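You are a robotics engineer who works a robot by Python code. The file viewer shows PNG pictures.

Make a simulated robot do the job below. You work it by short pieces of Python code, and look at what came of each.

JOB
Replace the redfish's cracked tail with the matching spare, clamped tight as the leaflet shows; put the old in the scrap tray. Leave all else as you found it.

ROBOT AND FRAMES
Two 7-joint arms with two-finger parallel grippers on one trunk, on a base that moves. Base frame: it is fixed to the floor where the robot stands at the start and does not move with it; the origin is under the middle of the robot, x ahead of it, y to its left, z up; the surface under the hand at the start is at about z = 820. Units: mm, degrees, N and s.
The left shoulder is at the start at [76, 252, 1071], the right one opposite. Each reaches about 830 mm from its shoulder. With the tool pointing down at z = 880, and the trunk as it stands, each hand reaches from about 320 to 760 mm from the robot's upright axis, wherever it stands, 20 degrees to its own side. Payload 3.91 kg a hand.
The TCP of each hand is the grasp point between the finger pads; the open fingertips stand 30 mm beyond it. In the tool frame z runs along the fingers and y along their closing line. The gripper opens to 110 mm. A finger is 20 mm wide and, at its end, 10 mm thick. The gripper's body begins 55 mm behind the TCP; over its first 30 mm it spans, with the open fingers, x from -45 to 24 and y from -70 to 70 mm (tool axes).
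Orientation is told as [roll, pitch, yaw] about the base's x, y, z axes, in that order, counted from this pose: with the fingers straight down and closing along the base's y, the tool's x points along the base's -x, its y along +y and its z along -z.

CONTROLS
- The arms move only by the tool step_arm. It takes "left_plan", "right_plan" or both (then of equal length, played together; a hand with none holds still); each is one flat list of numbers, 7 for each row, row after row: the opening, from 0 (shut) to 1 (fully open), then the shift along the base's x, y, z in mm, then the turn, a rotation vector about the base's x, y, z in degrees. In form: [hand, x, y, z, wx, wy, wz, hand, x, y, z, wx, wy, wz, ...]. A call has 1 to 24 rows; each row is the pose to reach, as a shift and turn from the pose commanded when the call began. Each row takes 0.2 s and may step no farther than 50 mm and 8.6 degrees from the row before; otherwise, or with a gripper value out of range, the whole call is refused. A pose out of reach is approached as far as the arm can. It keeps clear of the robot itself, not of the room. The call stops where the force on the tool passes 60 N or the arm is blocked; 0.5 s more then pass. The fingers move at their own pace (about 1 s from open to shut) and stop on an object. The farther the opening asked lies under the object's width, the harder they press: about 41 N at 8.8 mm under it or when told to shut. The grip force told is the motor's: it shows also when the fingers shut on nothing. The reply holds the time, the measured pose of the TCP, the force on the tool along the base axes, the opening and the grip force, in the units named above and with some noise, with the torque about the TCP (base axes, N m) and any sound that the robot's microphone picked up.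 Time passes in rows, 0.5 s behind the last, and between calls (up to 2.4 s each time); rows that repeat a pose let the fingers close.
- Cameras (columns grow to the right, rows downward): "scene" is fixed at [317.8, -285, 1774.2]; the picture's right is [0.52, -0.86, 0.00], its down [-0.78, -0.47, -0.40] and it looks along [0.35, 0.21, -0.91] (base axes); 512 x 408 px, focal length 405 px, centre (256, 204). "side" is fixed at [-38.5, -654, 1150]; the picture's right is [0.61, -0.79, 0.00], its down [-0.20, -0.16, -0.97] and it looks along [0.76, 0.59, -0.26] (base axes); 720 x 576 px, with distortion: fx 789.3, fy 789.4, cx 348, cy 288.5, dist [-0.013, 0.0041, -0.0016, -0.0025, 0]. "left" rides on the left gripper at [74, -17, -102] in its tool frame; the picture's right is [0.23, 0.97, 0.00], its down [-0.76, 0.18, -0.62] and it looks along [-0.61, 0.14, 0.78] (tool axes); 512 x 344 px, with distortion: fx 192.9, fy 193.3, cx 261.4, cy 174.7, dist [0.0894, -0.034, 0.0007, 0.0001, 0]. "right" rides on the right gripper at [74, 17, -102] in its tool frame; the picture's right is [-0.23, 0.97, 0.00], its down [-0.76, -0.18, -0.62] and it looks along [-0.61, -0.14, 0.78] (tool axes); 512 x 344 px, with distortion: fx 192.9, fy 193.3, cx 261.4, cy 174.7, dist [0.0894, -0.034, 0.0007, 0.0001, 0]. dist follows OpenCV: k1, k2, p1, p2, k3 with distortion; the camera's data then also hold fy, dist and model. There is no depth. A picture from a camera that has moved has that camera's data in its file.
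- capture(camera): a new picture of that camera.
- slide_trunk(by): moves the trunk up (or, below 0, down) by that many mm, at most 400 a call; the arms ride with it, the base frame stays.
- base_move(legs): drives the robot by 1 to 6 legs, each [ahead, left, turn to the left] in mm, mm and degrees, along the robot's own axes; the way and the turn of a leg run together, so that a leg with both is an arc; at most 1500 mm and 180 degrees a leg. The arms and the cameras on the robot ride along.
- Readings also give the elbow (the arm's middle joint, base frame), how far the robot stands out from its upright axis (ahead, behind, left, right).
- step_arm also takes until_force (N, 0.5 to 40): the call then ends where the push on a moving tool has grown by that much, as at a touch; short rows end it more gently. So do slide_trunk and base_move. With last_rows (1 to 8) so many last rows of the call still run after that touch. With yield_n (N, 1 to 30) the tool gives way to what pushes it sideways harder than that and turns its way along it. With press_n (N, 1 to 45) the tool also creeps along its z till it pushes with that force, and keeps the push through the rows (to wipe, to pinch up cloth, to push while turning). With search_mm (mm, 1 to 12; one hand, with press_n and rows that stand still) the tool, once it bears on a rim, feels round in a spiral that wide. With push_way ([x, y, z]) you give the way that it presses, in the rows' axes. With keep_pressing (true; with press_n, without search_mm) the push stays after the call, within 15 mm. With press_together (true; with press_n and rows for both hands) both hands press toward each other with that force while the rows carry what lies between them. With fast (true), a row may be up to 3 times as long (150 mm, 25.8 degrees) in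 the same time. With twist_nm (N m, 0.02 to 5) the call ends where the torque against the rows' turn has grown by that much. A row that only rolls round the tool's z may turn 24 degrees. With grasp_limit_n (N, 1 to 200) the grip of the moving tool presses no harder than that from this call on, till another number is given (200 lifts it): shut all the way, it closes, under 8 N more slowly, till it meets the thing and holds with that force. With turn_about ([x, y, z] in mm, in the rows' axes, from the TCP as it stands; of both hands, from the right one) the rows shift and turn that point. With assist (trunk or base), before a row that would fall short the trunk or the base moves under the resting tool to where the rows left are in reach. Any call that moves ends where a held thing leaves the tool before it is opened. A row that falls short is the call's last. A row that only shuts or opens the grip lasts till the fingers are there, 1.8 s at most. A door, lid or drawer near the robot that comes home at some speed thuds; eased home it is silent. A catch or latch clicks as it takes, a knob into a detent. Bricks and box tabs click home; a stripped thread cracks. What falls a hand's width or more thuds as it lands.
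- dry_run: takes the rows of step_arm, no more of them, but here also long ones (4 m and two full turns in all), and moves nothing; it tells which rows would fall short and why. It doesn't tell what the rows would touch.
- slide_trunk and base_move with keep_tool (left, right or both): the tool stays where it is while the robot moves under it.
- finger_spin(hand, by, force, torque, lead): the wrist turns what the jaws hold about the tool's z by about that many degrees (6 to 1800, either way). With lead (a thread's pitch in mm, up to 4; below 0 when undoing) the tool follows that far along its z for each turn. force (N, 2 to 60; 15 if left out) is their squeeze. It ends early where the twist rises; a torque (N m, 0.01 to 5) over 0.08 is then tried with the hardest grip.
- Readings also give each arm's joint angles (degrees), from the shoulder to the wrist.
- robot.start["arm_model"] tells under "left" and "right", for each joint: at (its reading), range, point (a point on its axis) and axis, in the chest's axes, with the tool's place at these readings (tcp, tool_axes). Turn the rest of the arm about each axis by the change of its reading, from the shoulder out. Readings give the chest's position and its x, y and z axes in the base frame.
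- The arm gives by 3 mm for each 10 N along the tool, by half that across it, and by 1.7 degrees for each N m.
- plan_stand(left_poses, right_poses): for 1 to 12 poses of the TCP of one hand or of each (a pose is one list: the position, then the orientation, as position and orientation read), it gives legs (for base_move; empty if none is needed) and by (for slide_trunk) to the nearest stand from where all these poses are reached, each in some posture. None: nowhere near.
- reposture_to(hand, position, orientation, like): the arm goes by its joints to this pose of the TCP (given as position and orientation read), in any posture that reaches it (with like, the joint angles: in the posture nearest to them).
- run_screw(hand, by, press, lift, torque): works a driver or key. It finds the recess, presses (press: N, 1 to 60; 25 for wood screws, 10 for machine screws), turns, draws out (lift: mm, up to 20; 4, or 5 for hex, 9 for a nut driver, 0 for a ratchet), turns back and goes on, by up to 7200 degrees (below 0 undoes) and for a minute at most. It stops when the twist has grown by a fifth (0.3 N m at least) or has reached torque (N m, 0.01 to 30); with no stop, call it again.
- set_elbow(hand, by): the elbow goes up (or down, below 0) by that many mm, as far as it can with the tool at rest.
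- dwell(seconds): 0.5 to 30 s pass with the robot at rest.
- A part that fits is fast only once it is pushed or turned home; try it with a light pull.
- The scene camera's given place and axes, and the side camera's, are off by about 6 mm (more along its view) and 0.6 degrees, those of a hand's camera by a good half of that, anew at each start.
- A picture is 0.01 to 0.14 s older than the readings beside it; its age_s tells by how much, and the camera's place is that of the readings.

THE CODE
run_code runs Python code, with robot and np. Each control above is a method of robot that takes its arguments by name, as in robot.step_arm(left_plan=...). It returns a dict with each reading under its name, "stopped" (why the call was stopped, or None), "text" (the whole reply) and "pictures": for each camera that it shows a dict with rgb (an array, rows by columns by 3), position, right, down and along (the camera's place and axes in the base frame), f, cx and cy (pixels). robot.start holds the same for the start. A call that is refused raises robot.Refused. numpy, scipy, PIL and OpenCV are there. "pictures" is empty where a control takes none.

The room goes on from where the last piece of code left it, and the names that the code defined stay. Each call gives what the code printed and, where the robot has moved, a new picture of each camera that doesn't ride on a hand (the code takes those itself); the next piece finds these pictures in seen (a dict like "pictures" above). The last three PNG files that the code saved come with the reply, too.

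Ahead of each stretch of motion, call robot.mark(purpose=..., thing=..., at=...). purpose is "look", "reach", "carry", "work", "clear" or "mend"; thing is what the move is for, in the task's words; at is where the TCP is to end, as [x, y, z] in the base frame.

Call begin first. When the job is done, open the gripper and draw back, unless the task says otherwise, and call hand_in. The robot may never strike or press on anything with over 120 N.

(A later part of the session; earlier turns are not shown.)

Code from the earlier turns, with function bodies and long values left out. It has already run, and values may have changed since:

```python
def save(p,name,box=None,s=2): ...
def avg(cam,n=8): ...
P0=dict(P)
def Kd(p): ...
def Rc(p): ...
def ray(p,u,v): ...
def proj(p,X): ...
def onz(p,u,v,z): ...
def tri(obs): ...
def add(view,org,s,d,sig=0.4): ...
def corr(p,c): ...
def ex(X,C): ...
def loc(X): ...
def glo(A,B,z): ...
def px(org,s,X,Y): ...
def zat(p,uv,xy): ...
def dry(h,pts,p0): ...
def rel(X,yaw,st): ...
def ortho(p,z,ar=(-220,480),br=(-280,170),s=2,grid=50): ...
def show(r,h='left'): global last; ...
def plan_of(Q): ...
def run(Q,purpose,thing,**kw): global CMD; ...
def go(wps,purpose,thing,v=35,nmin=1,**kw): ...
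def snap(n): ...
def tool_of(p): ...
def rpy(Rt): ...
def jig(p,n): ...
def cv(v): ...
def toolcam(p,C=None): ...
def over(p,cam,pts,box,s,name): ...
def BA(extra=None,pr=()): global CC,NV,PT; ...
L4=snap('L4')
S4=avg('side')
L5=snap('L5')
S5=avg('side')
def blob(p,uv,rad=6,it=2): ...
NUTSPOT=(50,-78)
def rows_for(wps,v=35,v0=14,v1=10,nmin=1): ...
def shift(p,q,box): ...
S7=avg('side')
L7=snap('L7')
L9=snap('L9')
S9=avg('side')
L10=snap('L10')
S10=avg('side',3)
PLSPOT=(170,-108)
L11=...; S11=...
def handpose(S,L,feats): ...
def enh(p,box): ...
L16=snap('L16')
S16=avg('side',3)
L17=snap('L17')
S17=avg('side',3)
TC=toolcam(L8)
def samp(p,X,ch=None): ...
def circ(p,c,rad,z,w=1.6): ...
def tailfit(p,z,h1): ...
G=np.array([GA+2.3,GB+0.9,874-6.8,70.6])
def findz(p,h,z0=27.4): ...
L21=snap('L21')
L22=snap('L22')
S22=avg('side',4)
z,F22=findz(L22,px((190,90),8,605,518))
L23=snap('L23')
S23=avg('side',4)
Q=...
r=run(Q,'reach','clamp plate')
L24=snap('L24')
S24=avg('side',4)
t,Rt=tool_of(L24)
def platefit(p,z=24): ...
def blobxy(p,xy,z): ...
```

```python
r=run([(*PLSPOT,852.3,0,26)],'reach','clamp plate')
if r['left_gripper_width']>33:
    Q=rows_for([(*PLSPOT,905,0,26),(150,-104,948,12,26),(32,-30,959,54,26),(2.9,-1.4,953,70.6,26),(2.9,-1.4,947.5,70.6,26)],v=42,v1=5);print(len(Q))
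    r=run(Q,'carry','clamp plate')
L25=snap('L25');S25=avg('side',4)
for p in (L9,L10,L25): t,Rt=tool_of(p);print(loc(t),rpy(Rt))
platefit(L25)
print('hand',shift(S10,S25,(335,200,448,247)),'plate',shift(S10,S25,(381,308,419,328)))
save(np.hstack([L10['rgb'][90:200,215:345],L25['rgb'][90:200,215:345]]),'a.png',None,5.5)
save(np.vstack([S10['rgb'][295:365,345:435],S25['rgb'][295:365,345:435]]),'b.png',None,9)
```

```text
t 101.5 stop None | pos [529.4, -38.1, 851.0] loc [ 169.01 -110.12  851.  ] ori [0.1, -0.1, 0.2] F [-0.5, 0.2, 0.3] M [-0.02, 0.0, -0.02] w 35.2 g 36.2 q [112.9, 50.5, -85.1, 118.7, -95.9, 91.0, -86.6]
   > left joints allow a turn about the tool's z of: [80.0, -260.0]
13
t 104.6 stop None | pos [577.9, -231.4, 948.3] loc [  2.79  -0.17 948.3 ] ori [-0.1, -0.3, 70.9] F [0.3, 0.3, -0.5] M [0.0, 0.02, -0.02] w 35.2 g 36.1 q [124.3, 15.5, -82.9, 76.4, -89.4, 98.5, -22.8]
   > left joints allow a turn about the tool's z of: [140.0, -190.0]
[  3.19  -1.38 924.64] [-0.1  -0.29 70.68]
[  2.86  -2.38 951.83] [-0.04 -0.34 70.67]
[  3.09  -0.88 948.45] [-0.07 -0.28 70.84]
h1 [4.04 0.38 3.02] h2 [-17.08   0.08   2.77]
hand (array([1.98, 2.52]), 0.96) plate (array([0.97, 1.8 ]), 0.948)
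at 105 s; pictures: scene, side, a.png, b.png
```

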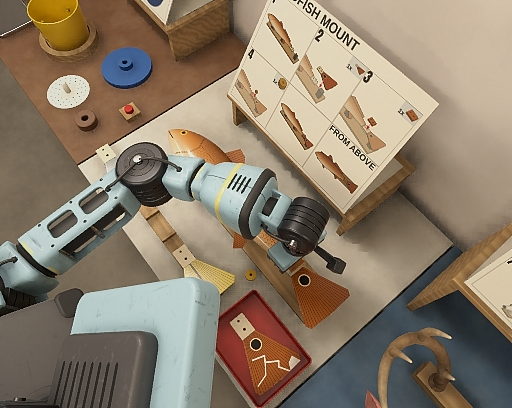

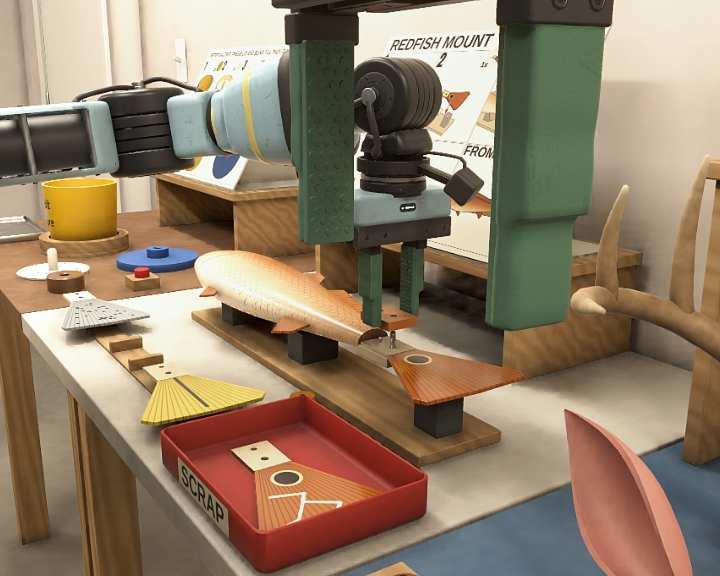

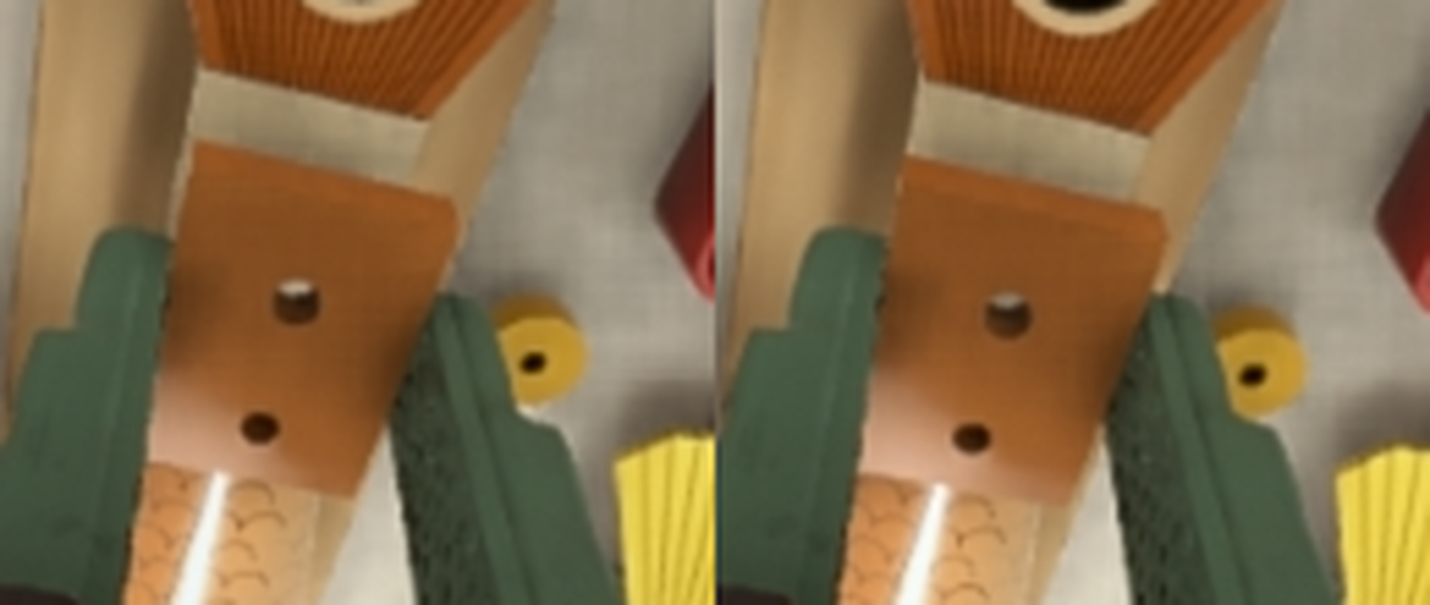

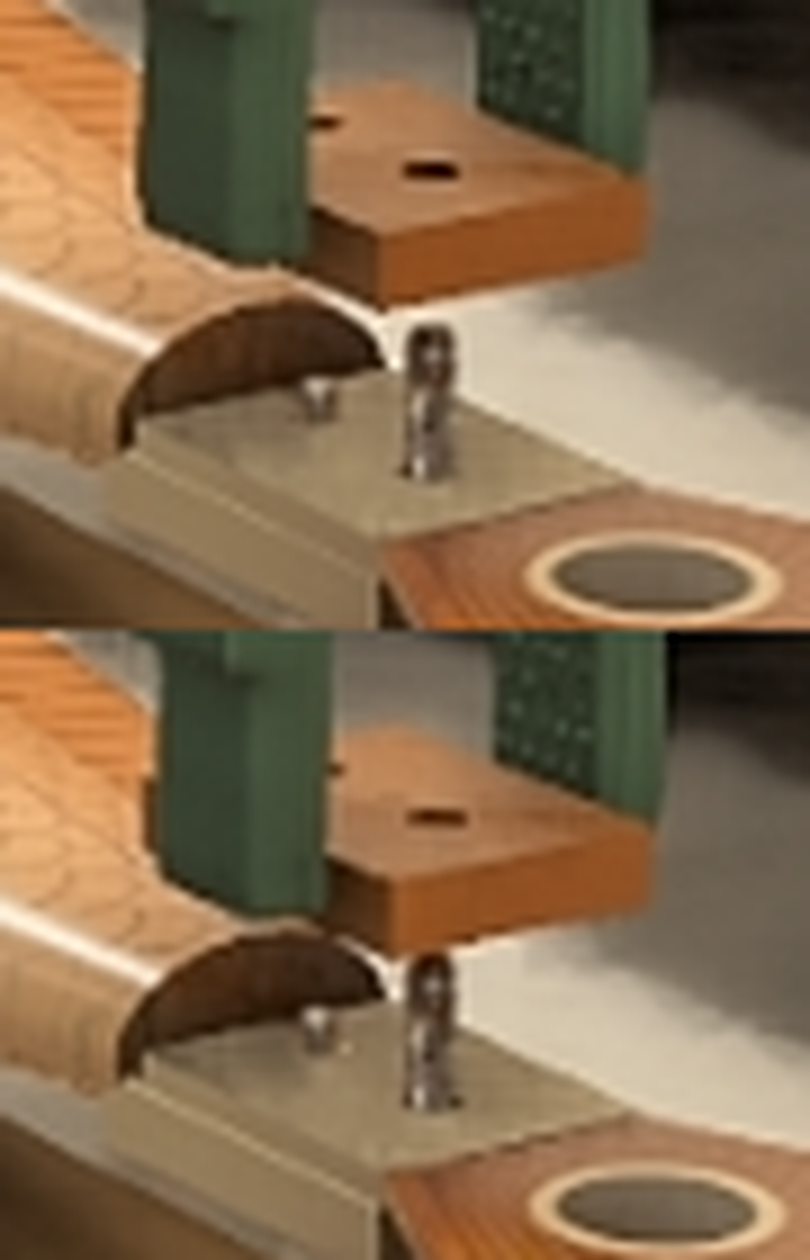

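```python
r=run([(3.0,-2.3,z,70.6,26) for z in (945,942,939,936,932,928,925,923,921)],'carry','clamp plate, onto stud and pin',until_force=7)
L26=snap('L26');S26=avg('side',4)
t,Rt=tool_of(L26);print(loc(t),rpy(Rt),'plate vs. before',shift(S9,S26,(382,340,418,356)))
save(np.hstack([L9['rgb'][90:200,215:345],L26['rgb'][90:200,215:345]]),'a.png',None,5.5)
save(np.vstack([S9['rgb'][305:375,345:435],S26['rgb'][305:375,345:435]]),'b.png',None,9)
```

```text
t 107.2 stop stopped in row 9 (left hand): the force on the tool changed by as much as was asked; the commanded pose now lies on the row's line, as far along as the tool got | pos [576.1, -231.7, 925.4] loc [  1.91  -1.77 925.4 ] ori [0.0, -0.2, 70.9] F [0.6, -0.2, 0.3] M [0.01, 0.01, 0.01] w 35.2 g 36.5 q [122.2, 15.9, -83.8, 77.5, -90.9, 96.5, -22.5]
   > left joints allow a turn about the tool's z of: [150.0, -190.0]
   > stopped in row 9 (left hand): the force on the tool changed by as much as was asked; the commanded pose now lies on the row's line, as far along as the tool got
[  2.4   -0.55 925.01] [-0.05 -0.25 70.74] plate vs. before (array([-0.48, -0.02]), 0.948)
at 107 s; pictures: scene, side, a.png, b.png
```

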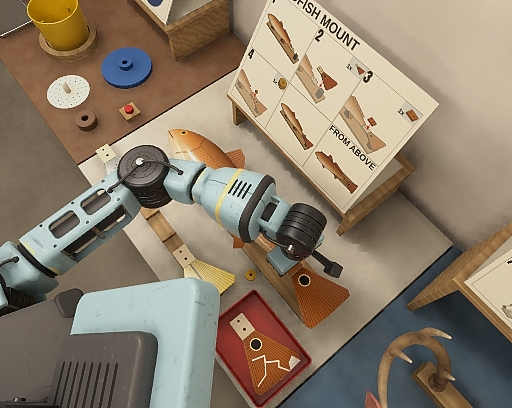

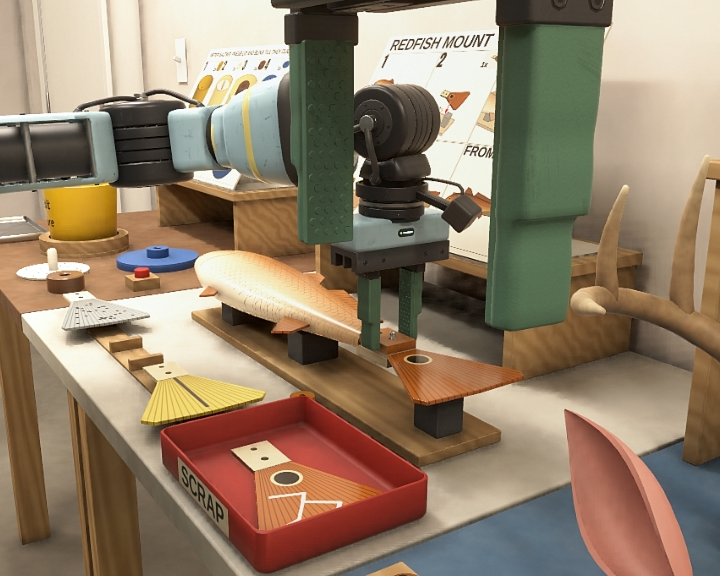

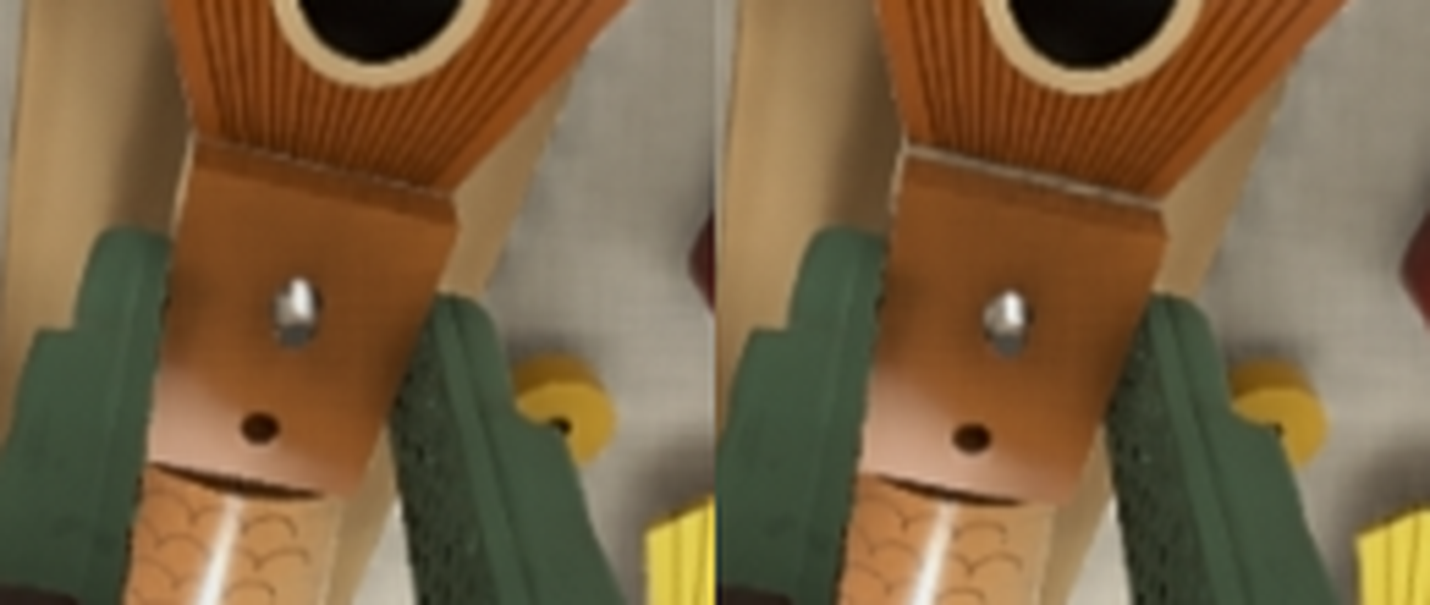

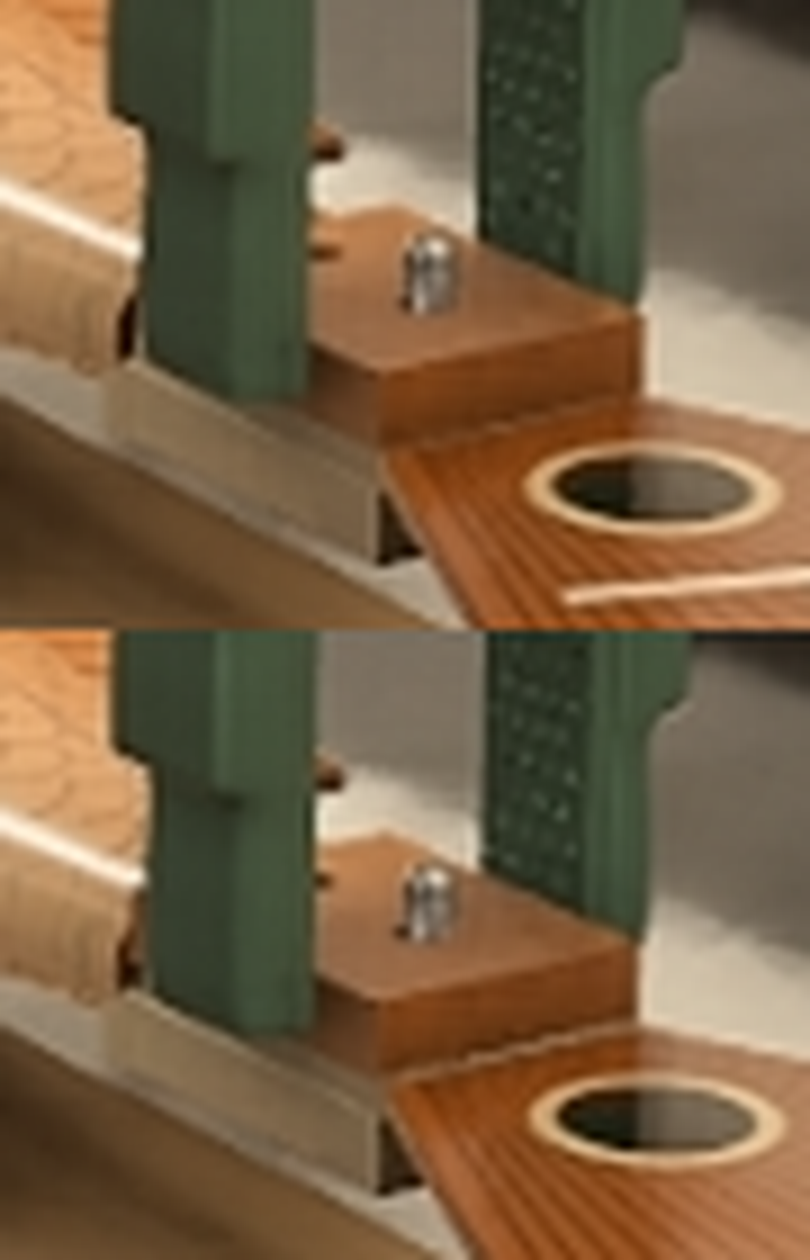

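```python
CMD=np.array([3.0,-2.3,924.2,70.6,26.])
r=run([(3.0,-2.3,924.2,70.6,46)],'clear','clamp plate')
Q=rows_for([(3.5,-2.3,942,72,46),(14,-12,953,88,46),(42,-62,940,128,40),(*NUTSPOT,892,156,37),(*NUTSPOT,856,160.6,37)],v1=6);print(len(Q))
r=run(Q,'reach','clamp nut')
L27=snap('L27');S27=avg('side',4)
t,Rt=tool_of(L27);print(loc(t),rpy(Rt),'hand vs set-down',shift(S7,S27,(268,290,345,345)))
for p in (L4,L5,L7,L27):
    u=blob(p,(266.5,155),8)[0];print(u,onz(TC,*u,19))
save(np.hstack([L7['rgb'][90:200,205:335],L27['rgb'][90:200,205:335]]),'a.png',None,5.5)
save(np.vstack([S7['rgb'][305:375,345:435],S27['rgb'][305:375,345:435]]),'b.png',None,9)
```

```text
t 107.7 stop None | pos [576.1, -231.6, 925.3] loc [  2.01  -1.8  925.3 ] ori [0.0, -0.2, 70.9] F [0.3, 0.5, 0.1] M [-0.01, -0.02, 0.0] w 46.1 g 0.1 q [122.2, 15.9, -83.8, 77.5, -90.9, 96.5, -22.5]
   > left joints allow a turn about the tool's z of: [150.0, -190.0]
14
t 110.9 stop None | pos [519.1, -161.5, 855.5] loc [ 49.19 -78.85 855.5 ] ori [-0.1, -0.2, 160.7] F [-0.5, 0.5, 0.4] M [-0.01, 0.0, 0.0] w 36.3 g 0.0 q [115.5, 28.7, -87.1, 102.3, -94.9, 91.3, 79.3]
   > left joints allow a turn about the tool's z of: [250.0, -90.0]
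[ 49.25 -77.14 856.19] [ -0.09  -0.4  160.64] hand vs set-down (array([-0.08,  0.87]), 0.985)
[266.52 155.84] [-0.08  0.32 19.  ]
[266.58 154.98] [ 0.68  0.18 19.  ]
[266.63 154.93] [ 0.73  0.2  19.  ]
[266.06 154.91] [ 0.65 -0.22 19.  ]
at 111 s; pictures: scene, side, a.png, b.png
```

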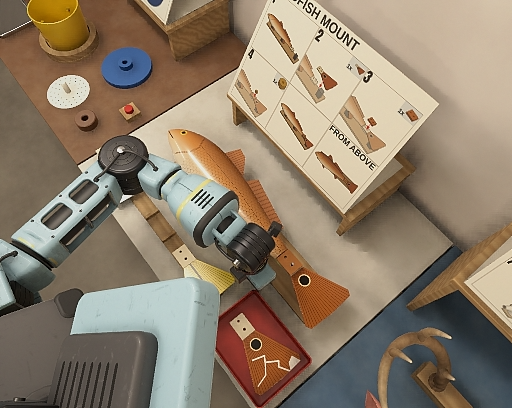

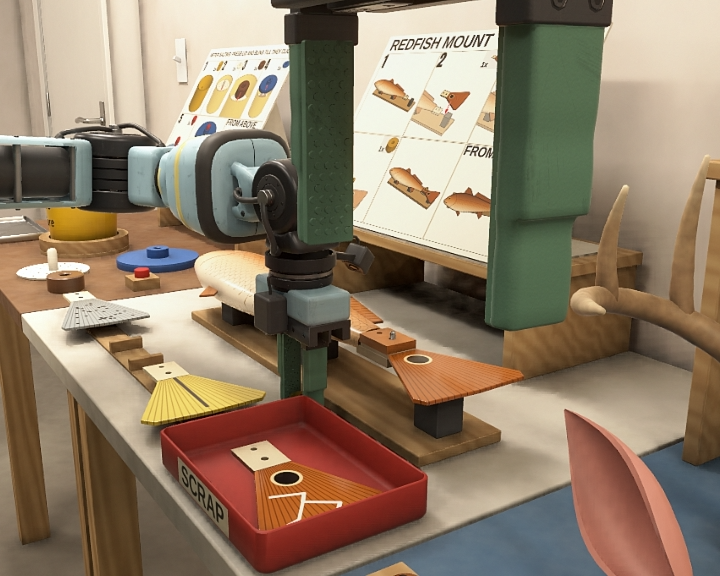

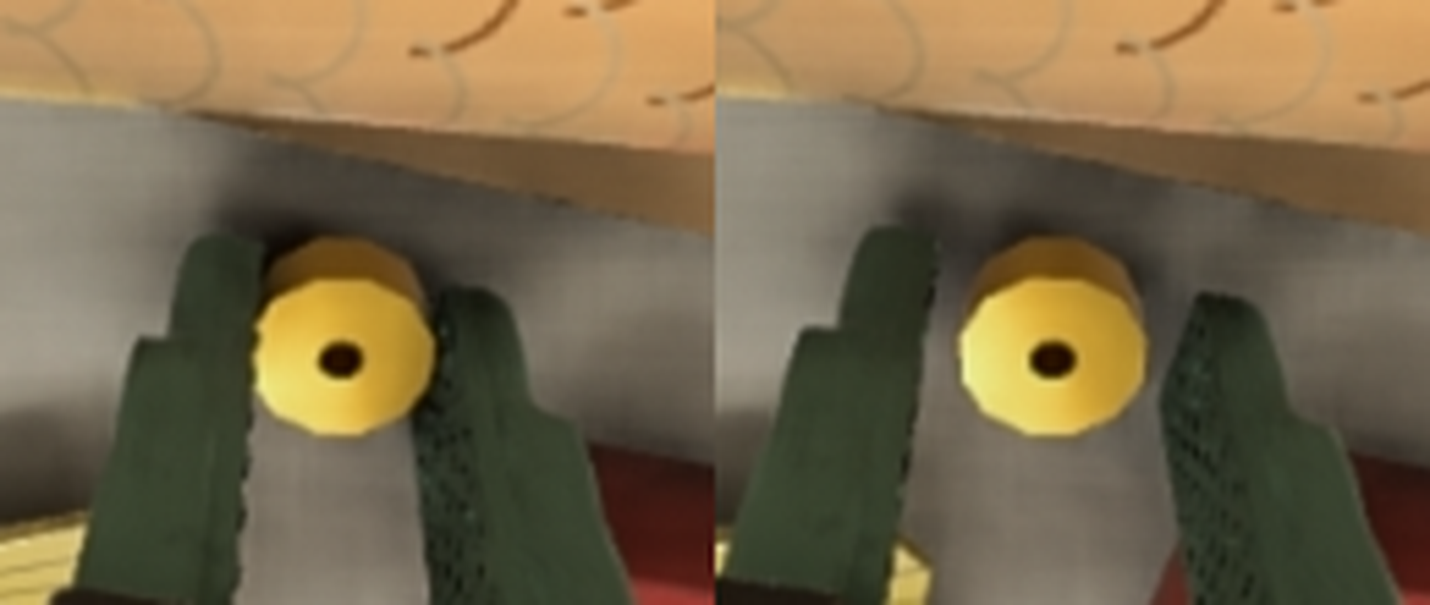

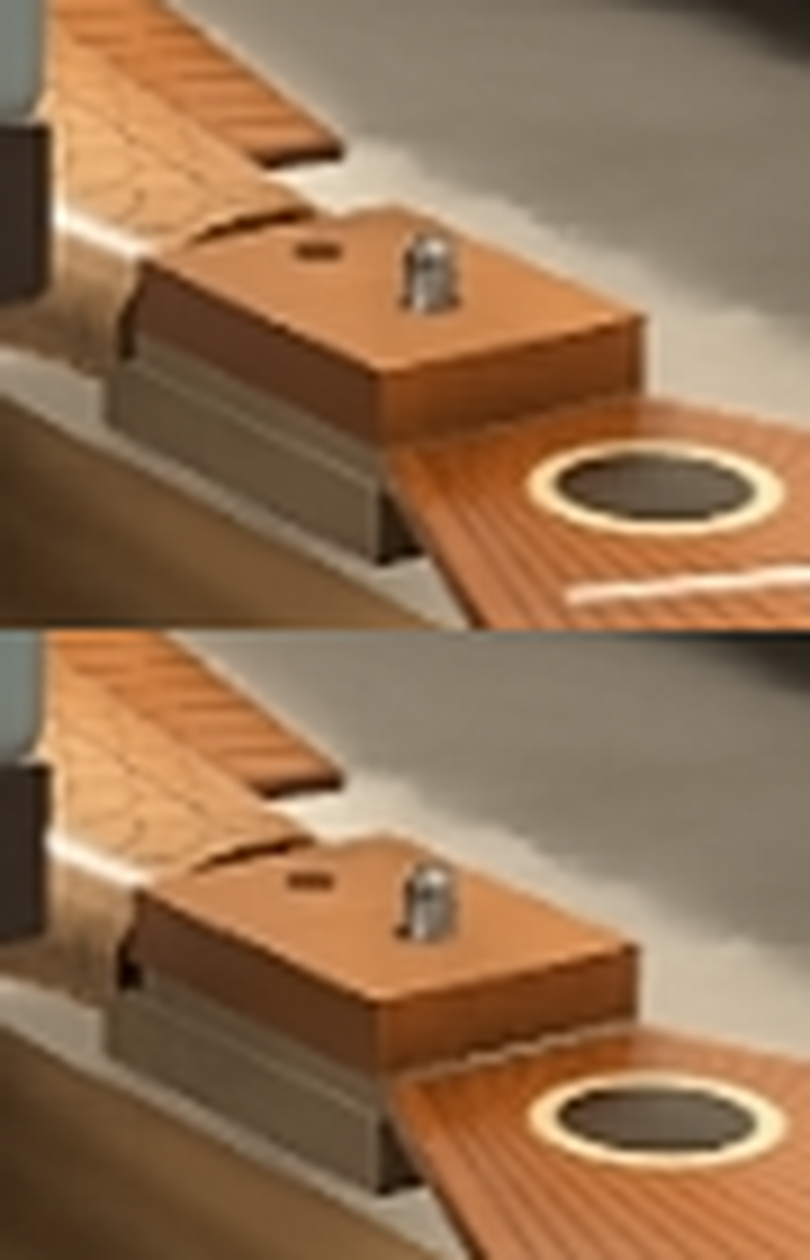

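```python
r=run([(50.2,-77.3,856,160.6,17)],'reach','clamp nut')
if r['left_gripper_width']>22:
    Q=rows_for([(50,-77.3,895,166,17),(38,-58,945,195,17),(3,-10,958,228,17),(-4.3,-1.9,954,240.6,17),(-4.3,-1.9,948,240.6,17)],v1=5);print(len(Q))
    r=run(Q,'carry','clamp nut')
L28=snap('L28');S28=avg('side',4)
for p in (L5,L28):
    t,Rt=tool_of(p);u=blob(p,(266.5,155),8)[0];print(loc(t),rpy(Rt),u,onz(TC,*u,19),blob(p,(268,113),8))
print('nut',shift(S5,S28,(386,307,405,332)))
save(np.hstack([L5['rgb'][70:190,205:335],L28['rgb'][70:190,205:335]]),'a.png',None,5.5)
save(np.vstack([S5['rgb'][295:365,345:435],S28['rgb'][295:365,345:435]]),'b.png',None,9)
```

```text
t 111.7 stop None | pos [519.0, -161.7, 855.7] loc [ 48.97 -78.88 855.7 ] ori [-0.1, -0.2, 160.7] F [0.7, -0.5, 0.1] M [-0.02, 0.02, 0.02] w 24.8 g 37.1 q [115.5, 28.7, -87.1, 102.2, -94.9, 91.3, 79.3]
   > left joints allow a turn about the tool's z of: [250.0, -90.0]
12
t 114.4 stop None | pos [573.9, -238.0, 947.6] loc [ -4.76  -1.75 947.6 ] ori [-0.1, -0.2, -119.4] F [0.4, 1.0, -0.7] M [0.0, -0.01, 0.0] w 24.8 g 36.6 q [125.0, 14.7, -83.7, 75.7, -88.3, 97.7, 147.2]
   > left joints allow a turn about the tool's z of: [320.0, -20.0]
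[ -2.9   -1.37 948.67] [  -0.1    -0.38 -119.38] [266.58 154.98] [ 0.68  0.18 19.  ] (array([267.8 , 112.92]), np.float64(7.24577372351904))
[ -4.84  -1.64 949.36] [  -0.15   -0.23 -119.34] [266.7 154.9] [ 0.77  0.25 19.  ] (array([268.  , 110.64]), np.float64(7.025519676605713))
nut (array([-0.27, -2.46]), 0.95)
at 114 s; pictures: scene, side, a.png, b.png
```

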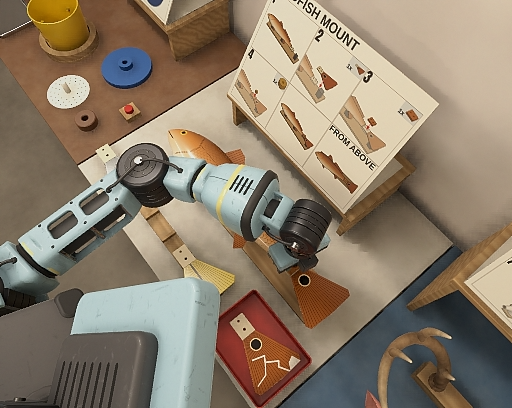

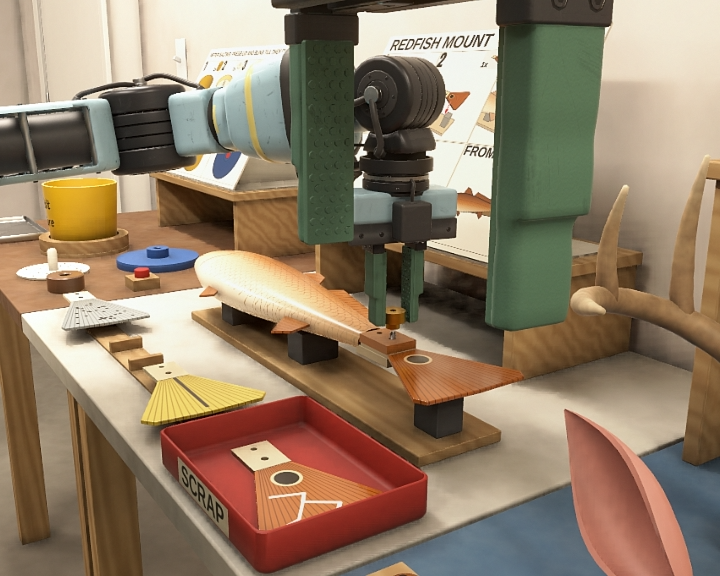

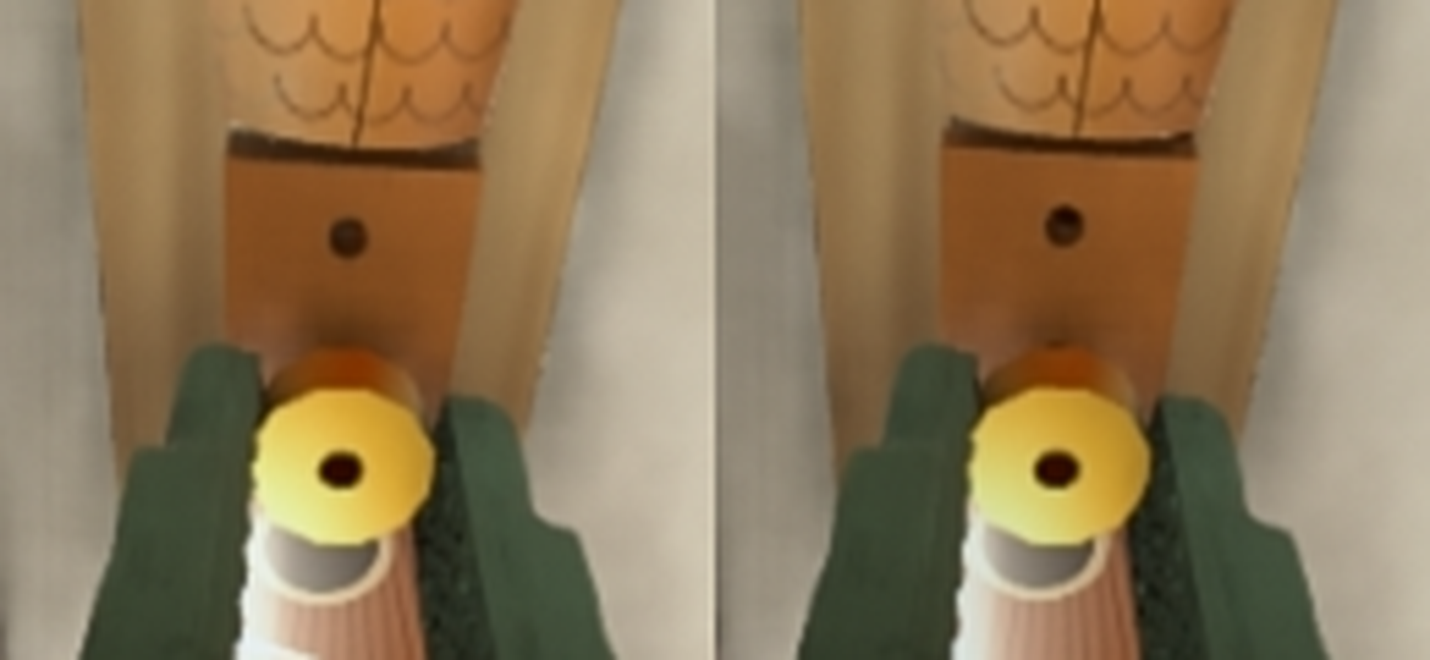

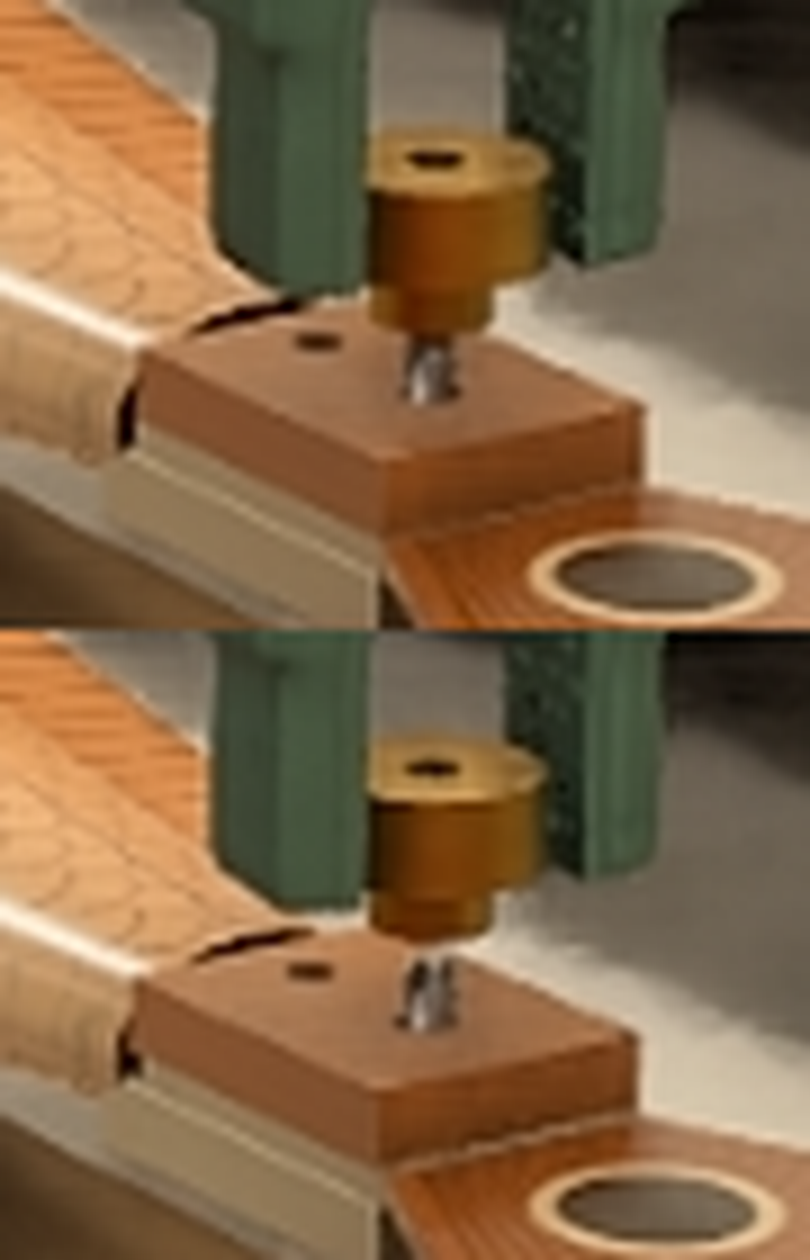

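```python
r=run([(-4.0,-1.6,z,240.6,17) for z in (946,944,942,940.5,939,938)],'carry','clamp nut, onto the stud',until_force=5)
L29=snap('L29');S29=avg('side',4)
t,Rt=tool_of(L29);print(loc(t),rpy(Rt),blob(L29,(266.5,155),8))
print('nut vs 928',shift(S5,S29,(386,307,405,325)))
save(np.hstack([L28['rgb'][70:190,205:335],L29['rgb'][70:190,205:335]]),'a.png',None,5.5)
save(np.vstack([S4['rgb'][295:365,345:435],S29['rgb'][295:365,345:435]]),'b.png',None,9)
```

```text
t 116.3 stop stopped in row 6 (left hand): the force on the tool changed by as much as was asked; the commanded pose now lies on the row's line, as far along as the tool got | pos [573.8, -237.6, 940.6] loc [ -4.42  -1.98 940.6 ] ori [-0.1, -0.1, -119.4] F [0.4, -0.1, -0.9] M [-0.01, 0.02, 0.0] w 24.8 g 36.6 q [124.3, 14.8, -84.0, 75.9, -88.8, 97.0, 147.1]
   > left joints allow a turn about the tool's z of: [320.0, -20.0]
   > stopped in row 6 (left hand): the force on the tool changed by as much as was asked; the commanded pose now lies on the row's line, as far along as the tool got
[ -3.64  -1.36 942.27] [  -0.18   -0.33 -119.51] (array([266.72, 154.71]), np.float64(7.575965374294866))
nut vs 928 (array([-0.08,  5.1 ]), 0.981)
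at 116 s; pictures: scene, side, a.png, b.png
```

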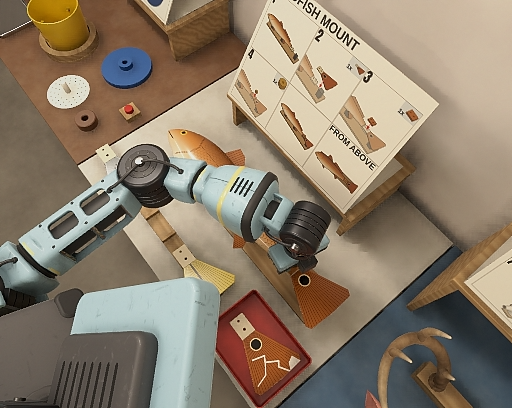

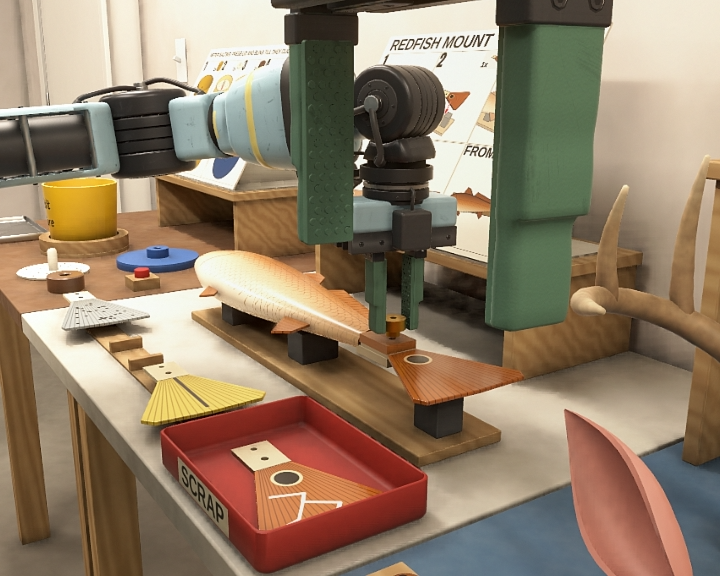

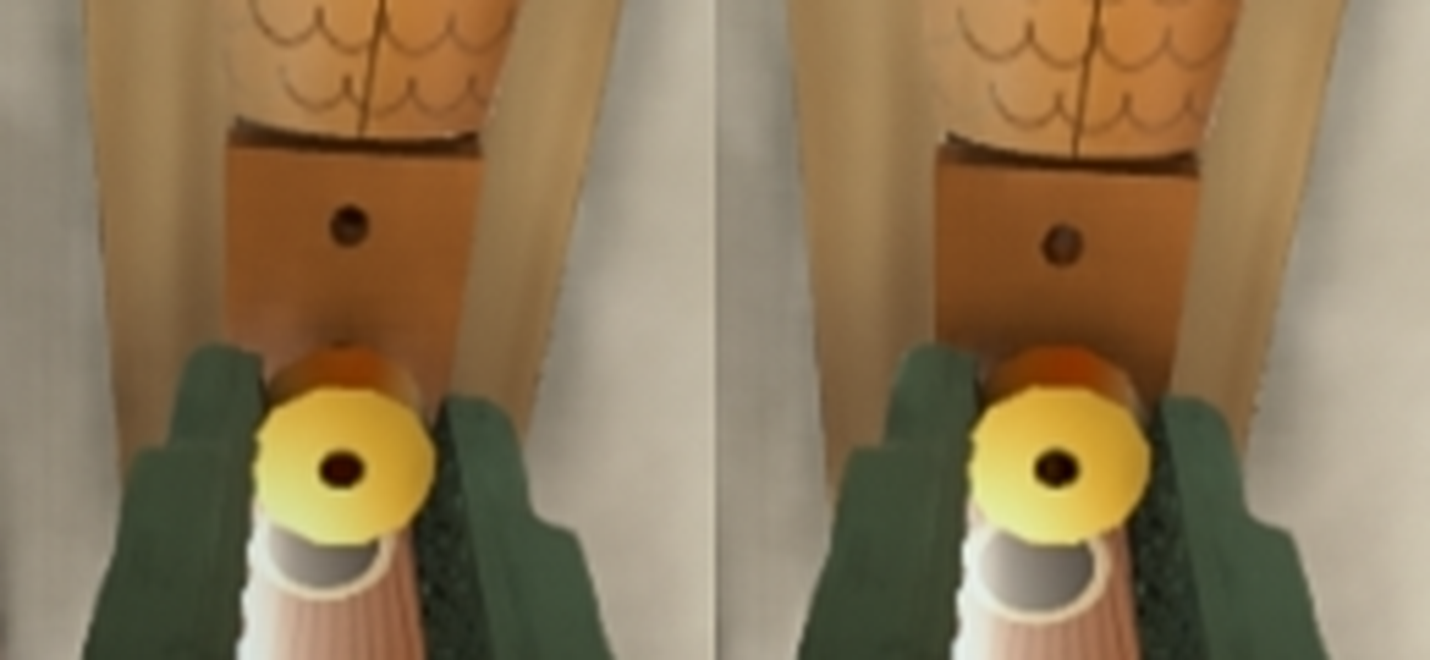

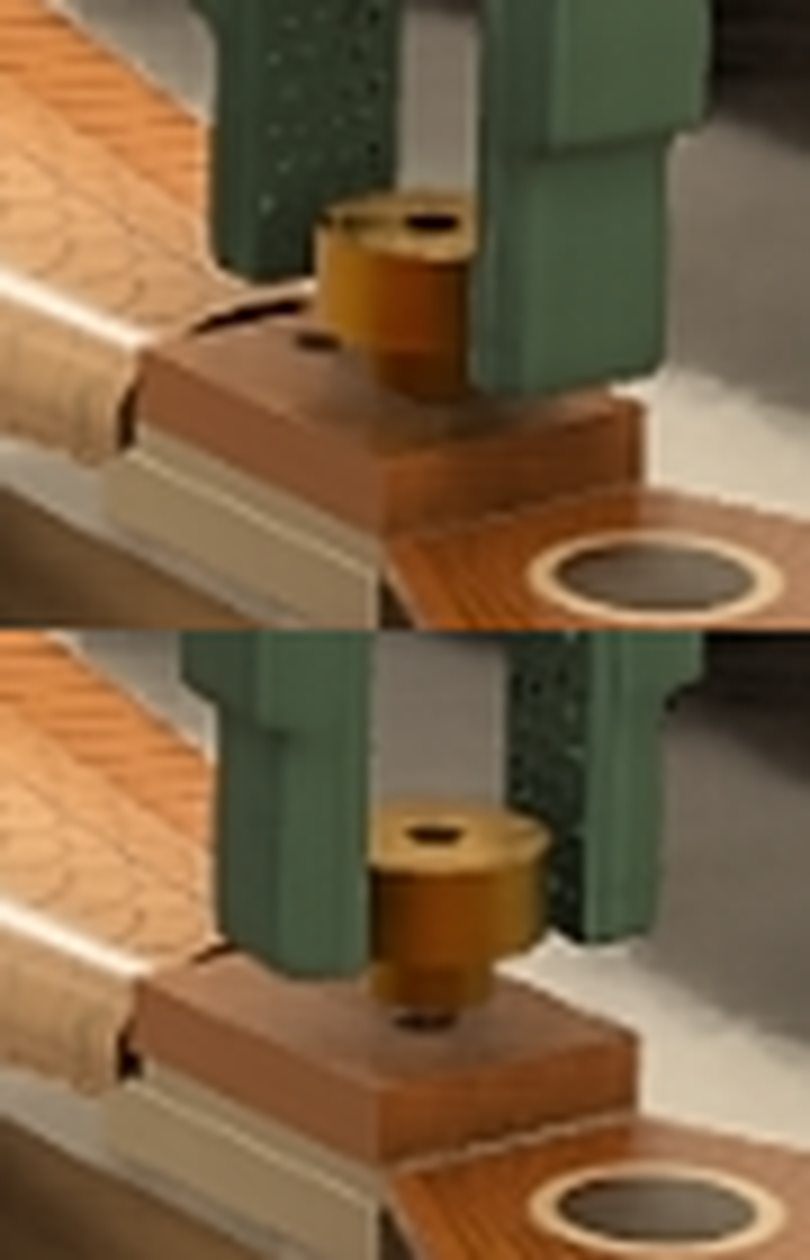

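```python
robot.mark(purpose='work',thing='clamp nut, screw down tight',at=[float(x) for x in glo(-4,-1.6,936.5).round(1)])
r=robot.finger_spin(hand='left',by=1800,force=20,torque=0.6,lead=1.0)
print(r['text']);show(r)
L30=snap('L30');S30=avg('side',4)
t,Rt=tool_of(L30);print(loc(t),rpy(Rt),blob(L30,(266.5,155),8))
save(L30,'a.png',(190,90,350,200),7)
over(S30,cv('side0'),[PT['nut']],(345,280,445,375),10,'b.png')
```

```text
time: 176.0
left_position: [576.3, -236.4, 937.3]
left_orientation: [0.2, 0.4, 12.9]
left_contact_force: [-0.6, 0.6, 0.9]
left_mean force: [-0.24, 0.2, -0.16]
left_moment: [0.02, -0.01, -0.02]
left_gripper_width: 39.2
left_grip_force: 0.0
left_joint angles: [119.9, 14.3, -77.7, 75.9, -94.3, 101.1, -80.9]
left_elbow: [526.5, 62.0, 1069.5]
right_position: [161.6, -524.1, 1123.8]
right_orientation: [0.0, 0.0, -25.1]
right_contact_force: [0.1, -0.6, -0.5]
right_mean force: [-0.03, -0.18, 0.28]
right_moment: [0.0, -0.01, 0.01]
right_gripper_width: 110.3
right_grip_force: 0.1
right_joint angles: [38.6, 113.6, 26.7, 121.2, -51.3, 103.7, -139.8]
right_elbow: [-129.4, -576.1, 1220.6]
trunk travel left (down, up): [-337.0, 178.0]
robot x, y, heading: [31.7, -40.4, -25.4]
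stands out: [630.0, 309.0, 379.0, 631.0]
chest position: [82.1, -67.2, 1084.1]
chest axes: [[0.7713, -0.3621, -0.5235], [0.425, 0.9052, 0.0], [0.4739, -0.2225, 0.852]]
fingers rolled: 1473.0
strokes: 10
stopped: it turns too hard, or the strokes slip, at about 0.45 N m
t 176.0 stop it turns too hard, or the strokes slip, at about 0.45 N m | pos [576.3, -236.4, 937.3] loc [ -2.45  -0.02 937.3 ] ori [0.2, 0.4, 12.9] F [-0.6, 0.6, 0.9] M [0.02, -0.01, -0.02] w 39.2 g 0.0 q [119.9, 14.3, -77.7, 75.9, -94.3, 101.1, -80.9]
[ -3.5   -0.35 937.83] [ 0.    0.29 12.77] (array([266.39, 155.58]), np.float64(7.781931369940638))
at 176 s; pictures: scene, side, a.png, b.png
```

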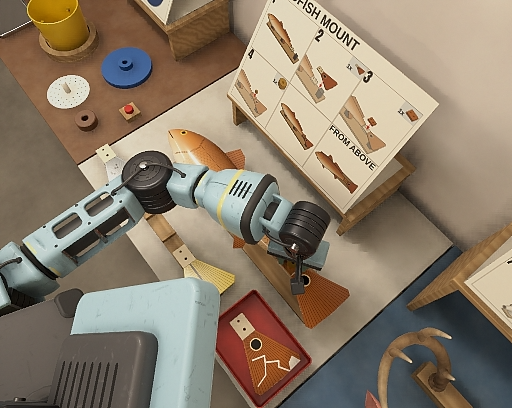

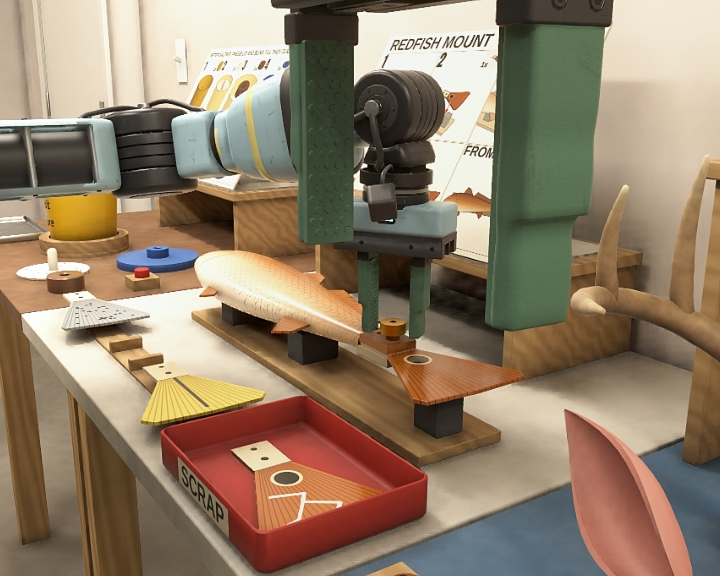

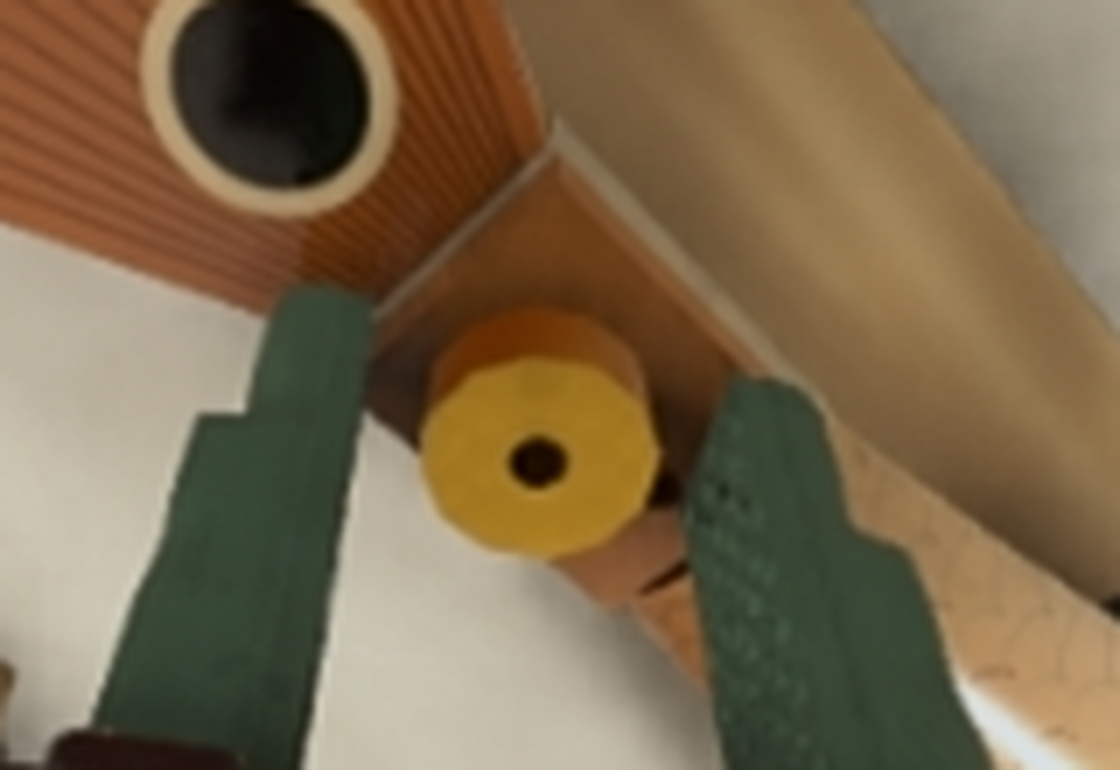

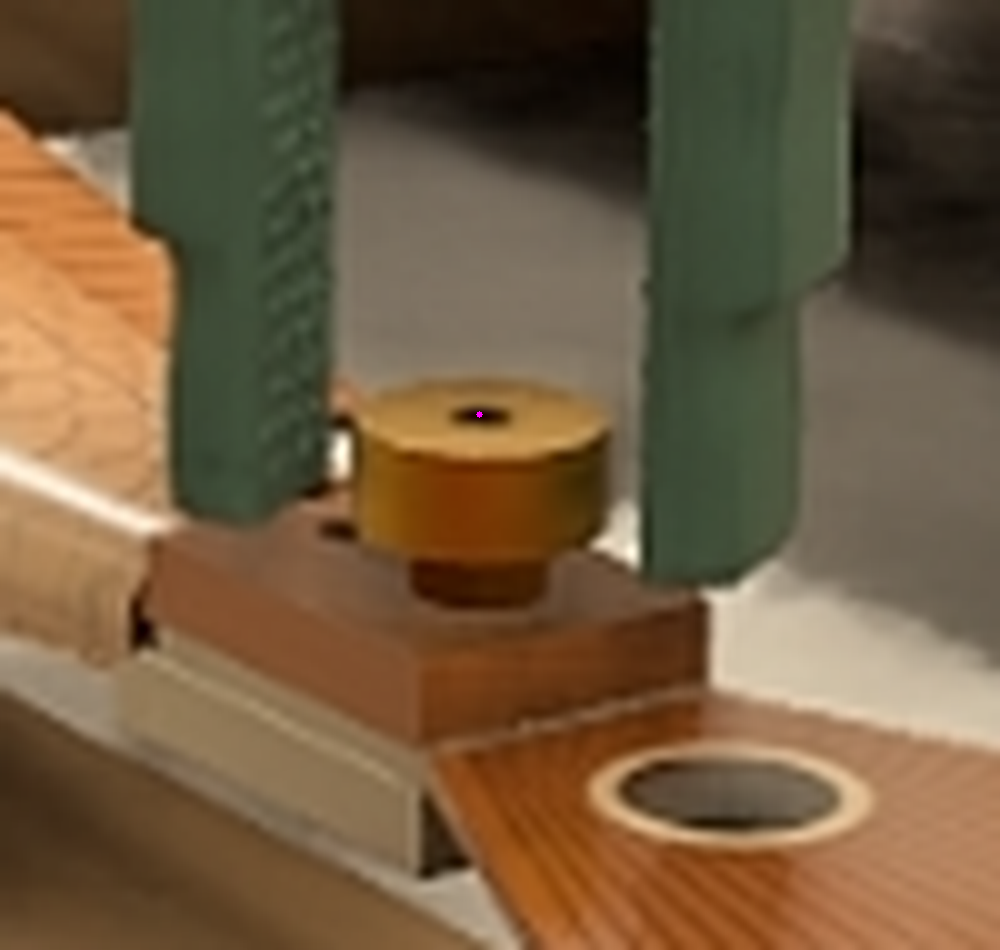

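```python
CMD=np.array([-3.5,-1,937,12.8,39.])
r=go([(-3.5,-1,965,12.8,50),(25,-70,1040,12.8,80)],'clear','redfish with its new tail',v=40)
S31=avg('side',6);SC31=avg('scene',4);L31=snap('L31')
for n,bx_ in dict(nut=(379,316,408,343),fish=(260,285,350,335),tray=(160,420,240,540),yellow=(140,385,215,425),grey=(60,292,150,322),spot=(402,350,436,367)).items(): print(n,shift(P0['side'],S31,bx_))
save(np.vstack([P0['side']['rgb'][300:420,340:540],S31['rgb'][300:420,340:540]]),'a.png',None,5)
save(L31,'b.png',None,2.3)
```

```text
t 177.6 stop None | pos [519.8, -187.4, 1040.4] loc [  25.    -69.59 1040.4 ] ori [0.2, 0.0, 12.8] F [0.0, -0.1, 0.0] M [0.01, 0.01, -0.02] w 78.4 g 0.0 q [137.0, 22.2, -83.9, 91.1, -75.1, 101.6, -70.8]
   > left joints allow a turn about the tool's z of: [100.0, -260.0]
nut (array([-0.08,  0.01]), 0.983)
fish (array([ 0.04, -0.02]), 0.996)
tray (array([-0.22, -0.11]), 0.93)
yellow (array([0.05, 0.07]), 0.994)
grey (array([0.02, 0.05]), 0.994)
spot (array([0.17, 0.28]), 0.955)
at 178 s; pictures: scene, side, a.png, b.png
```

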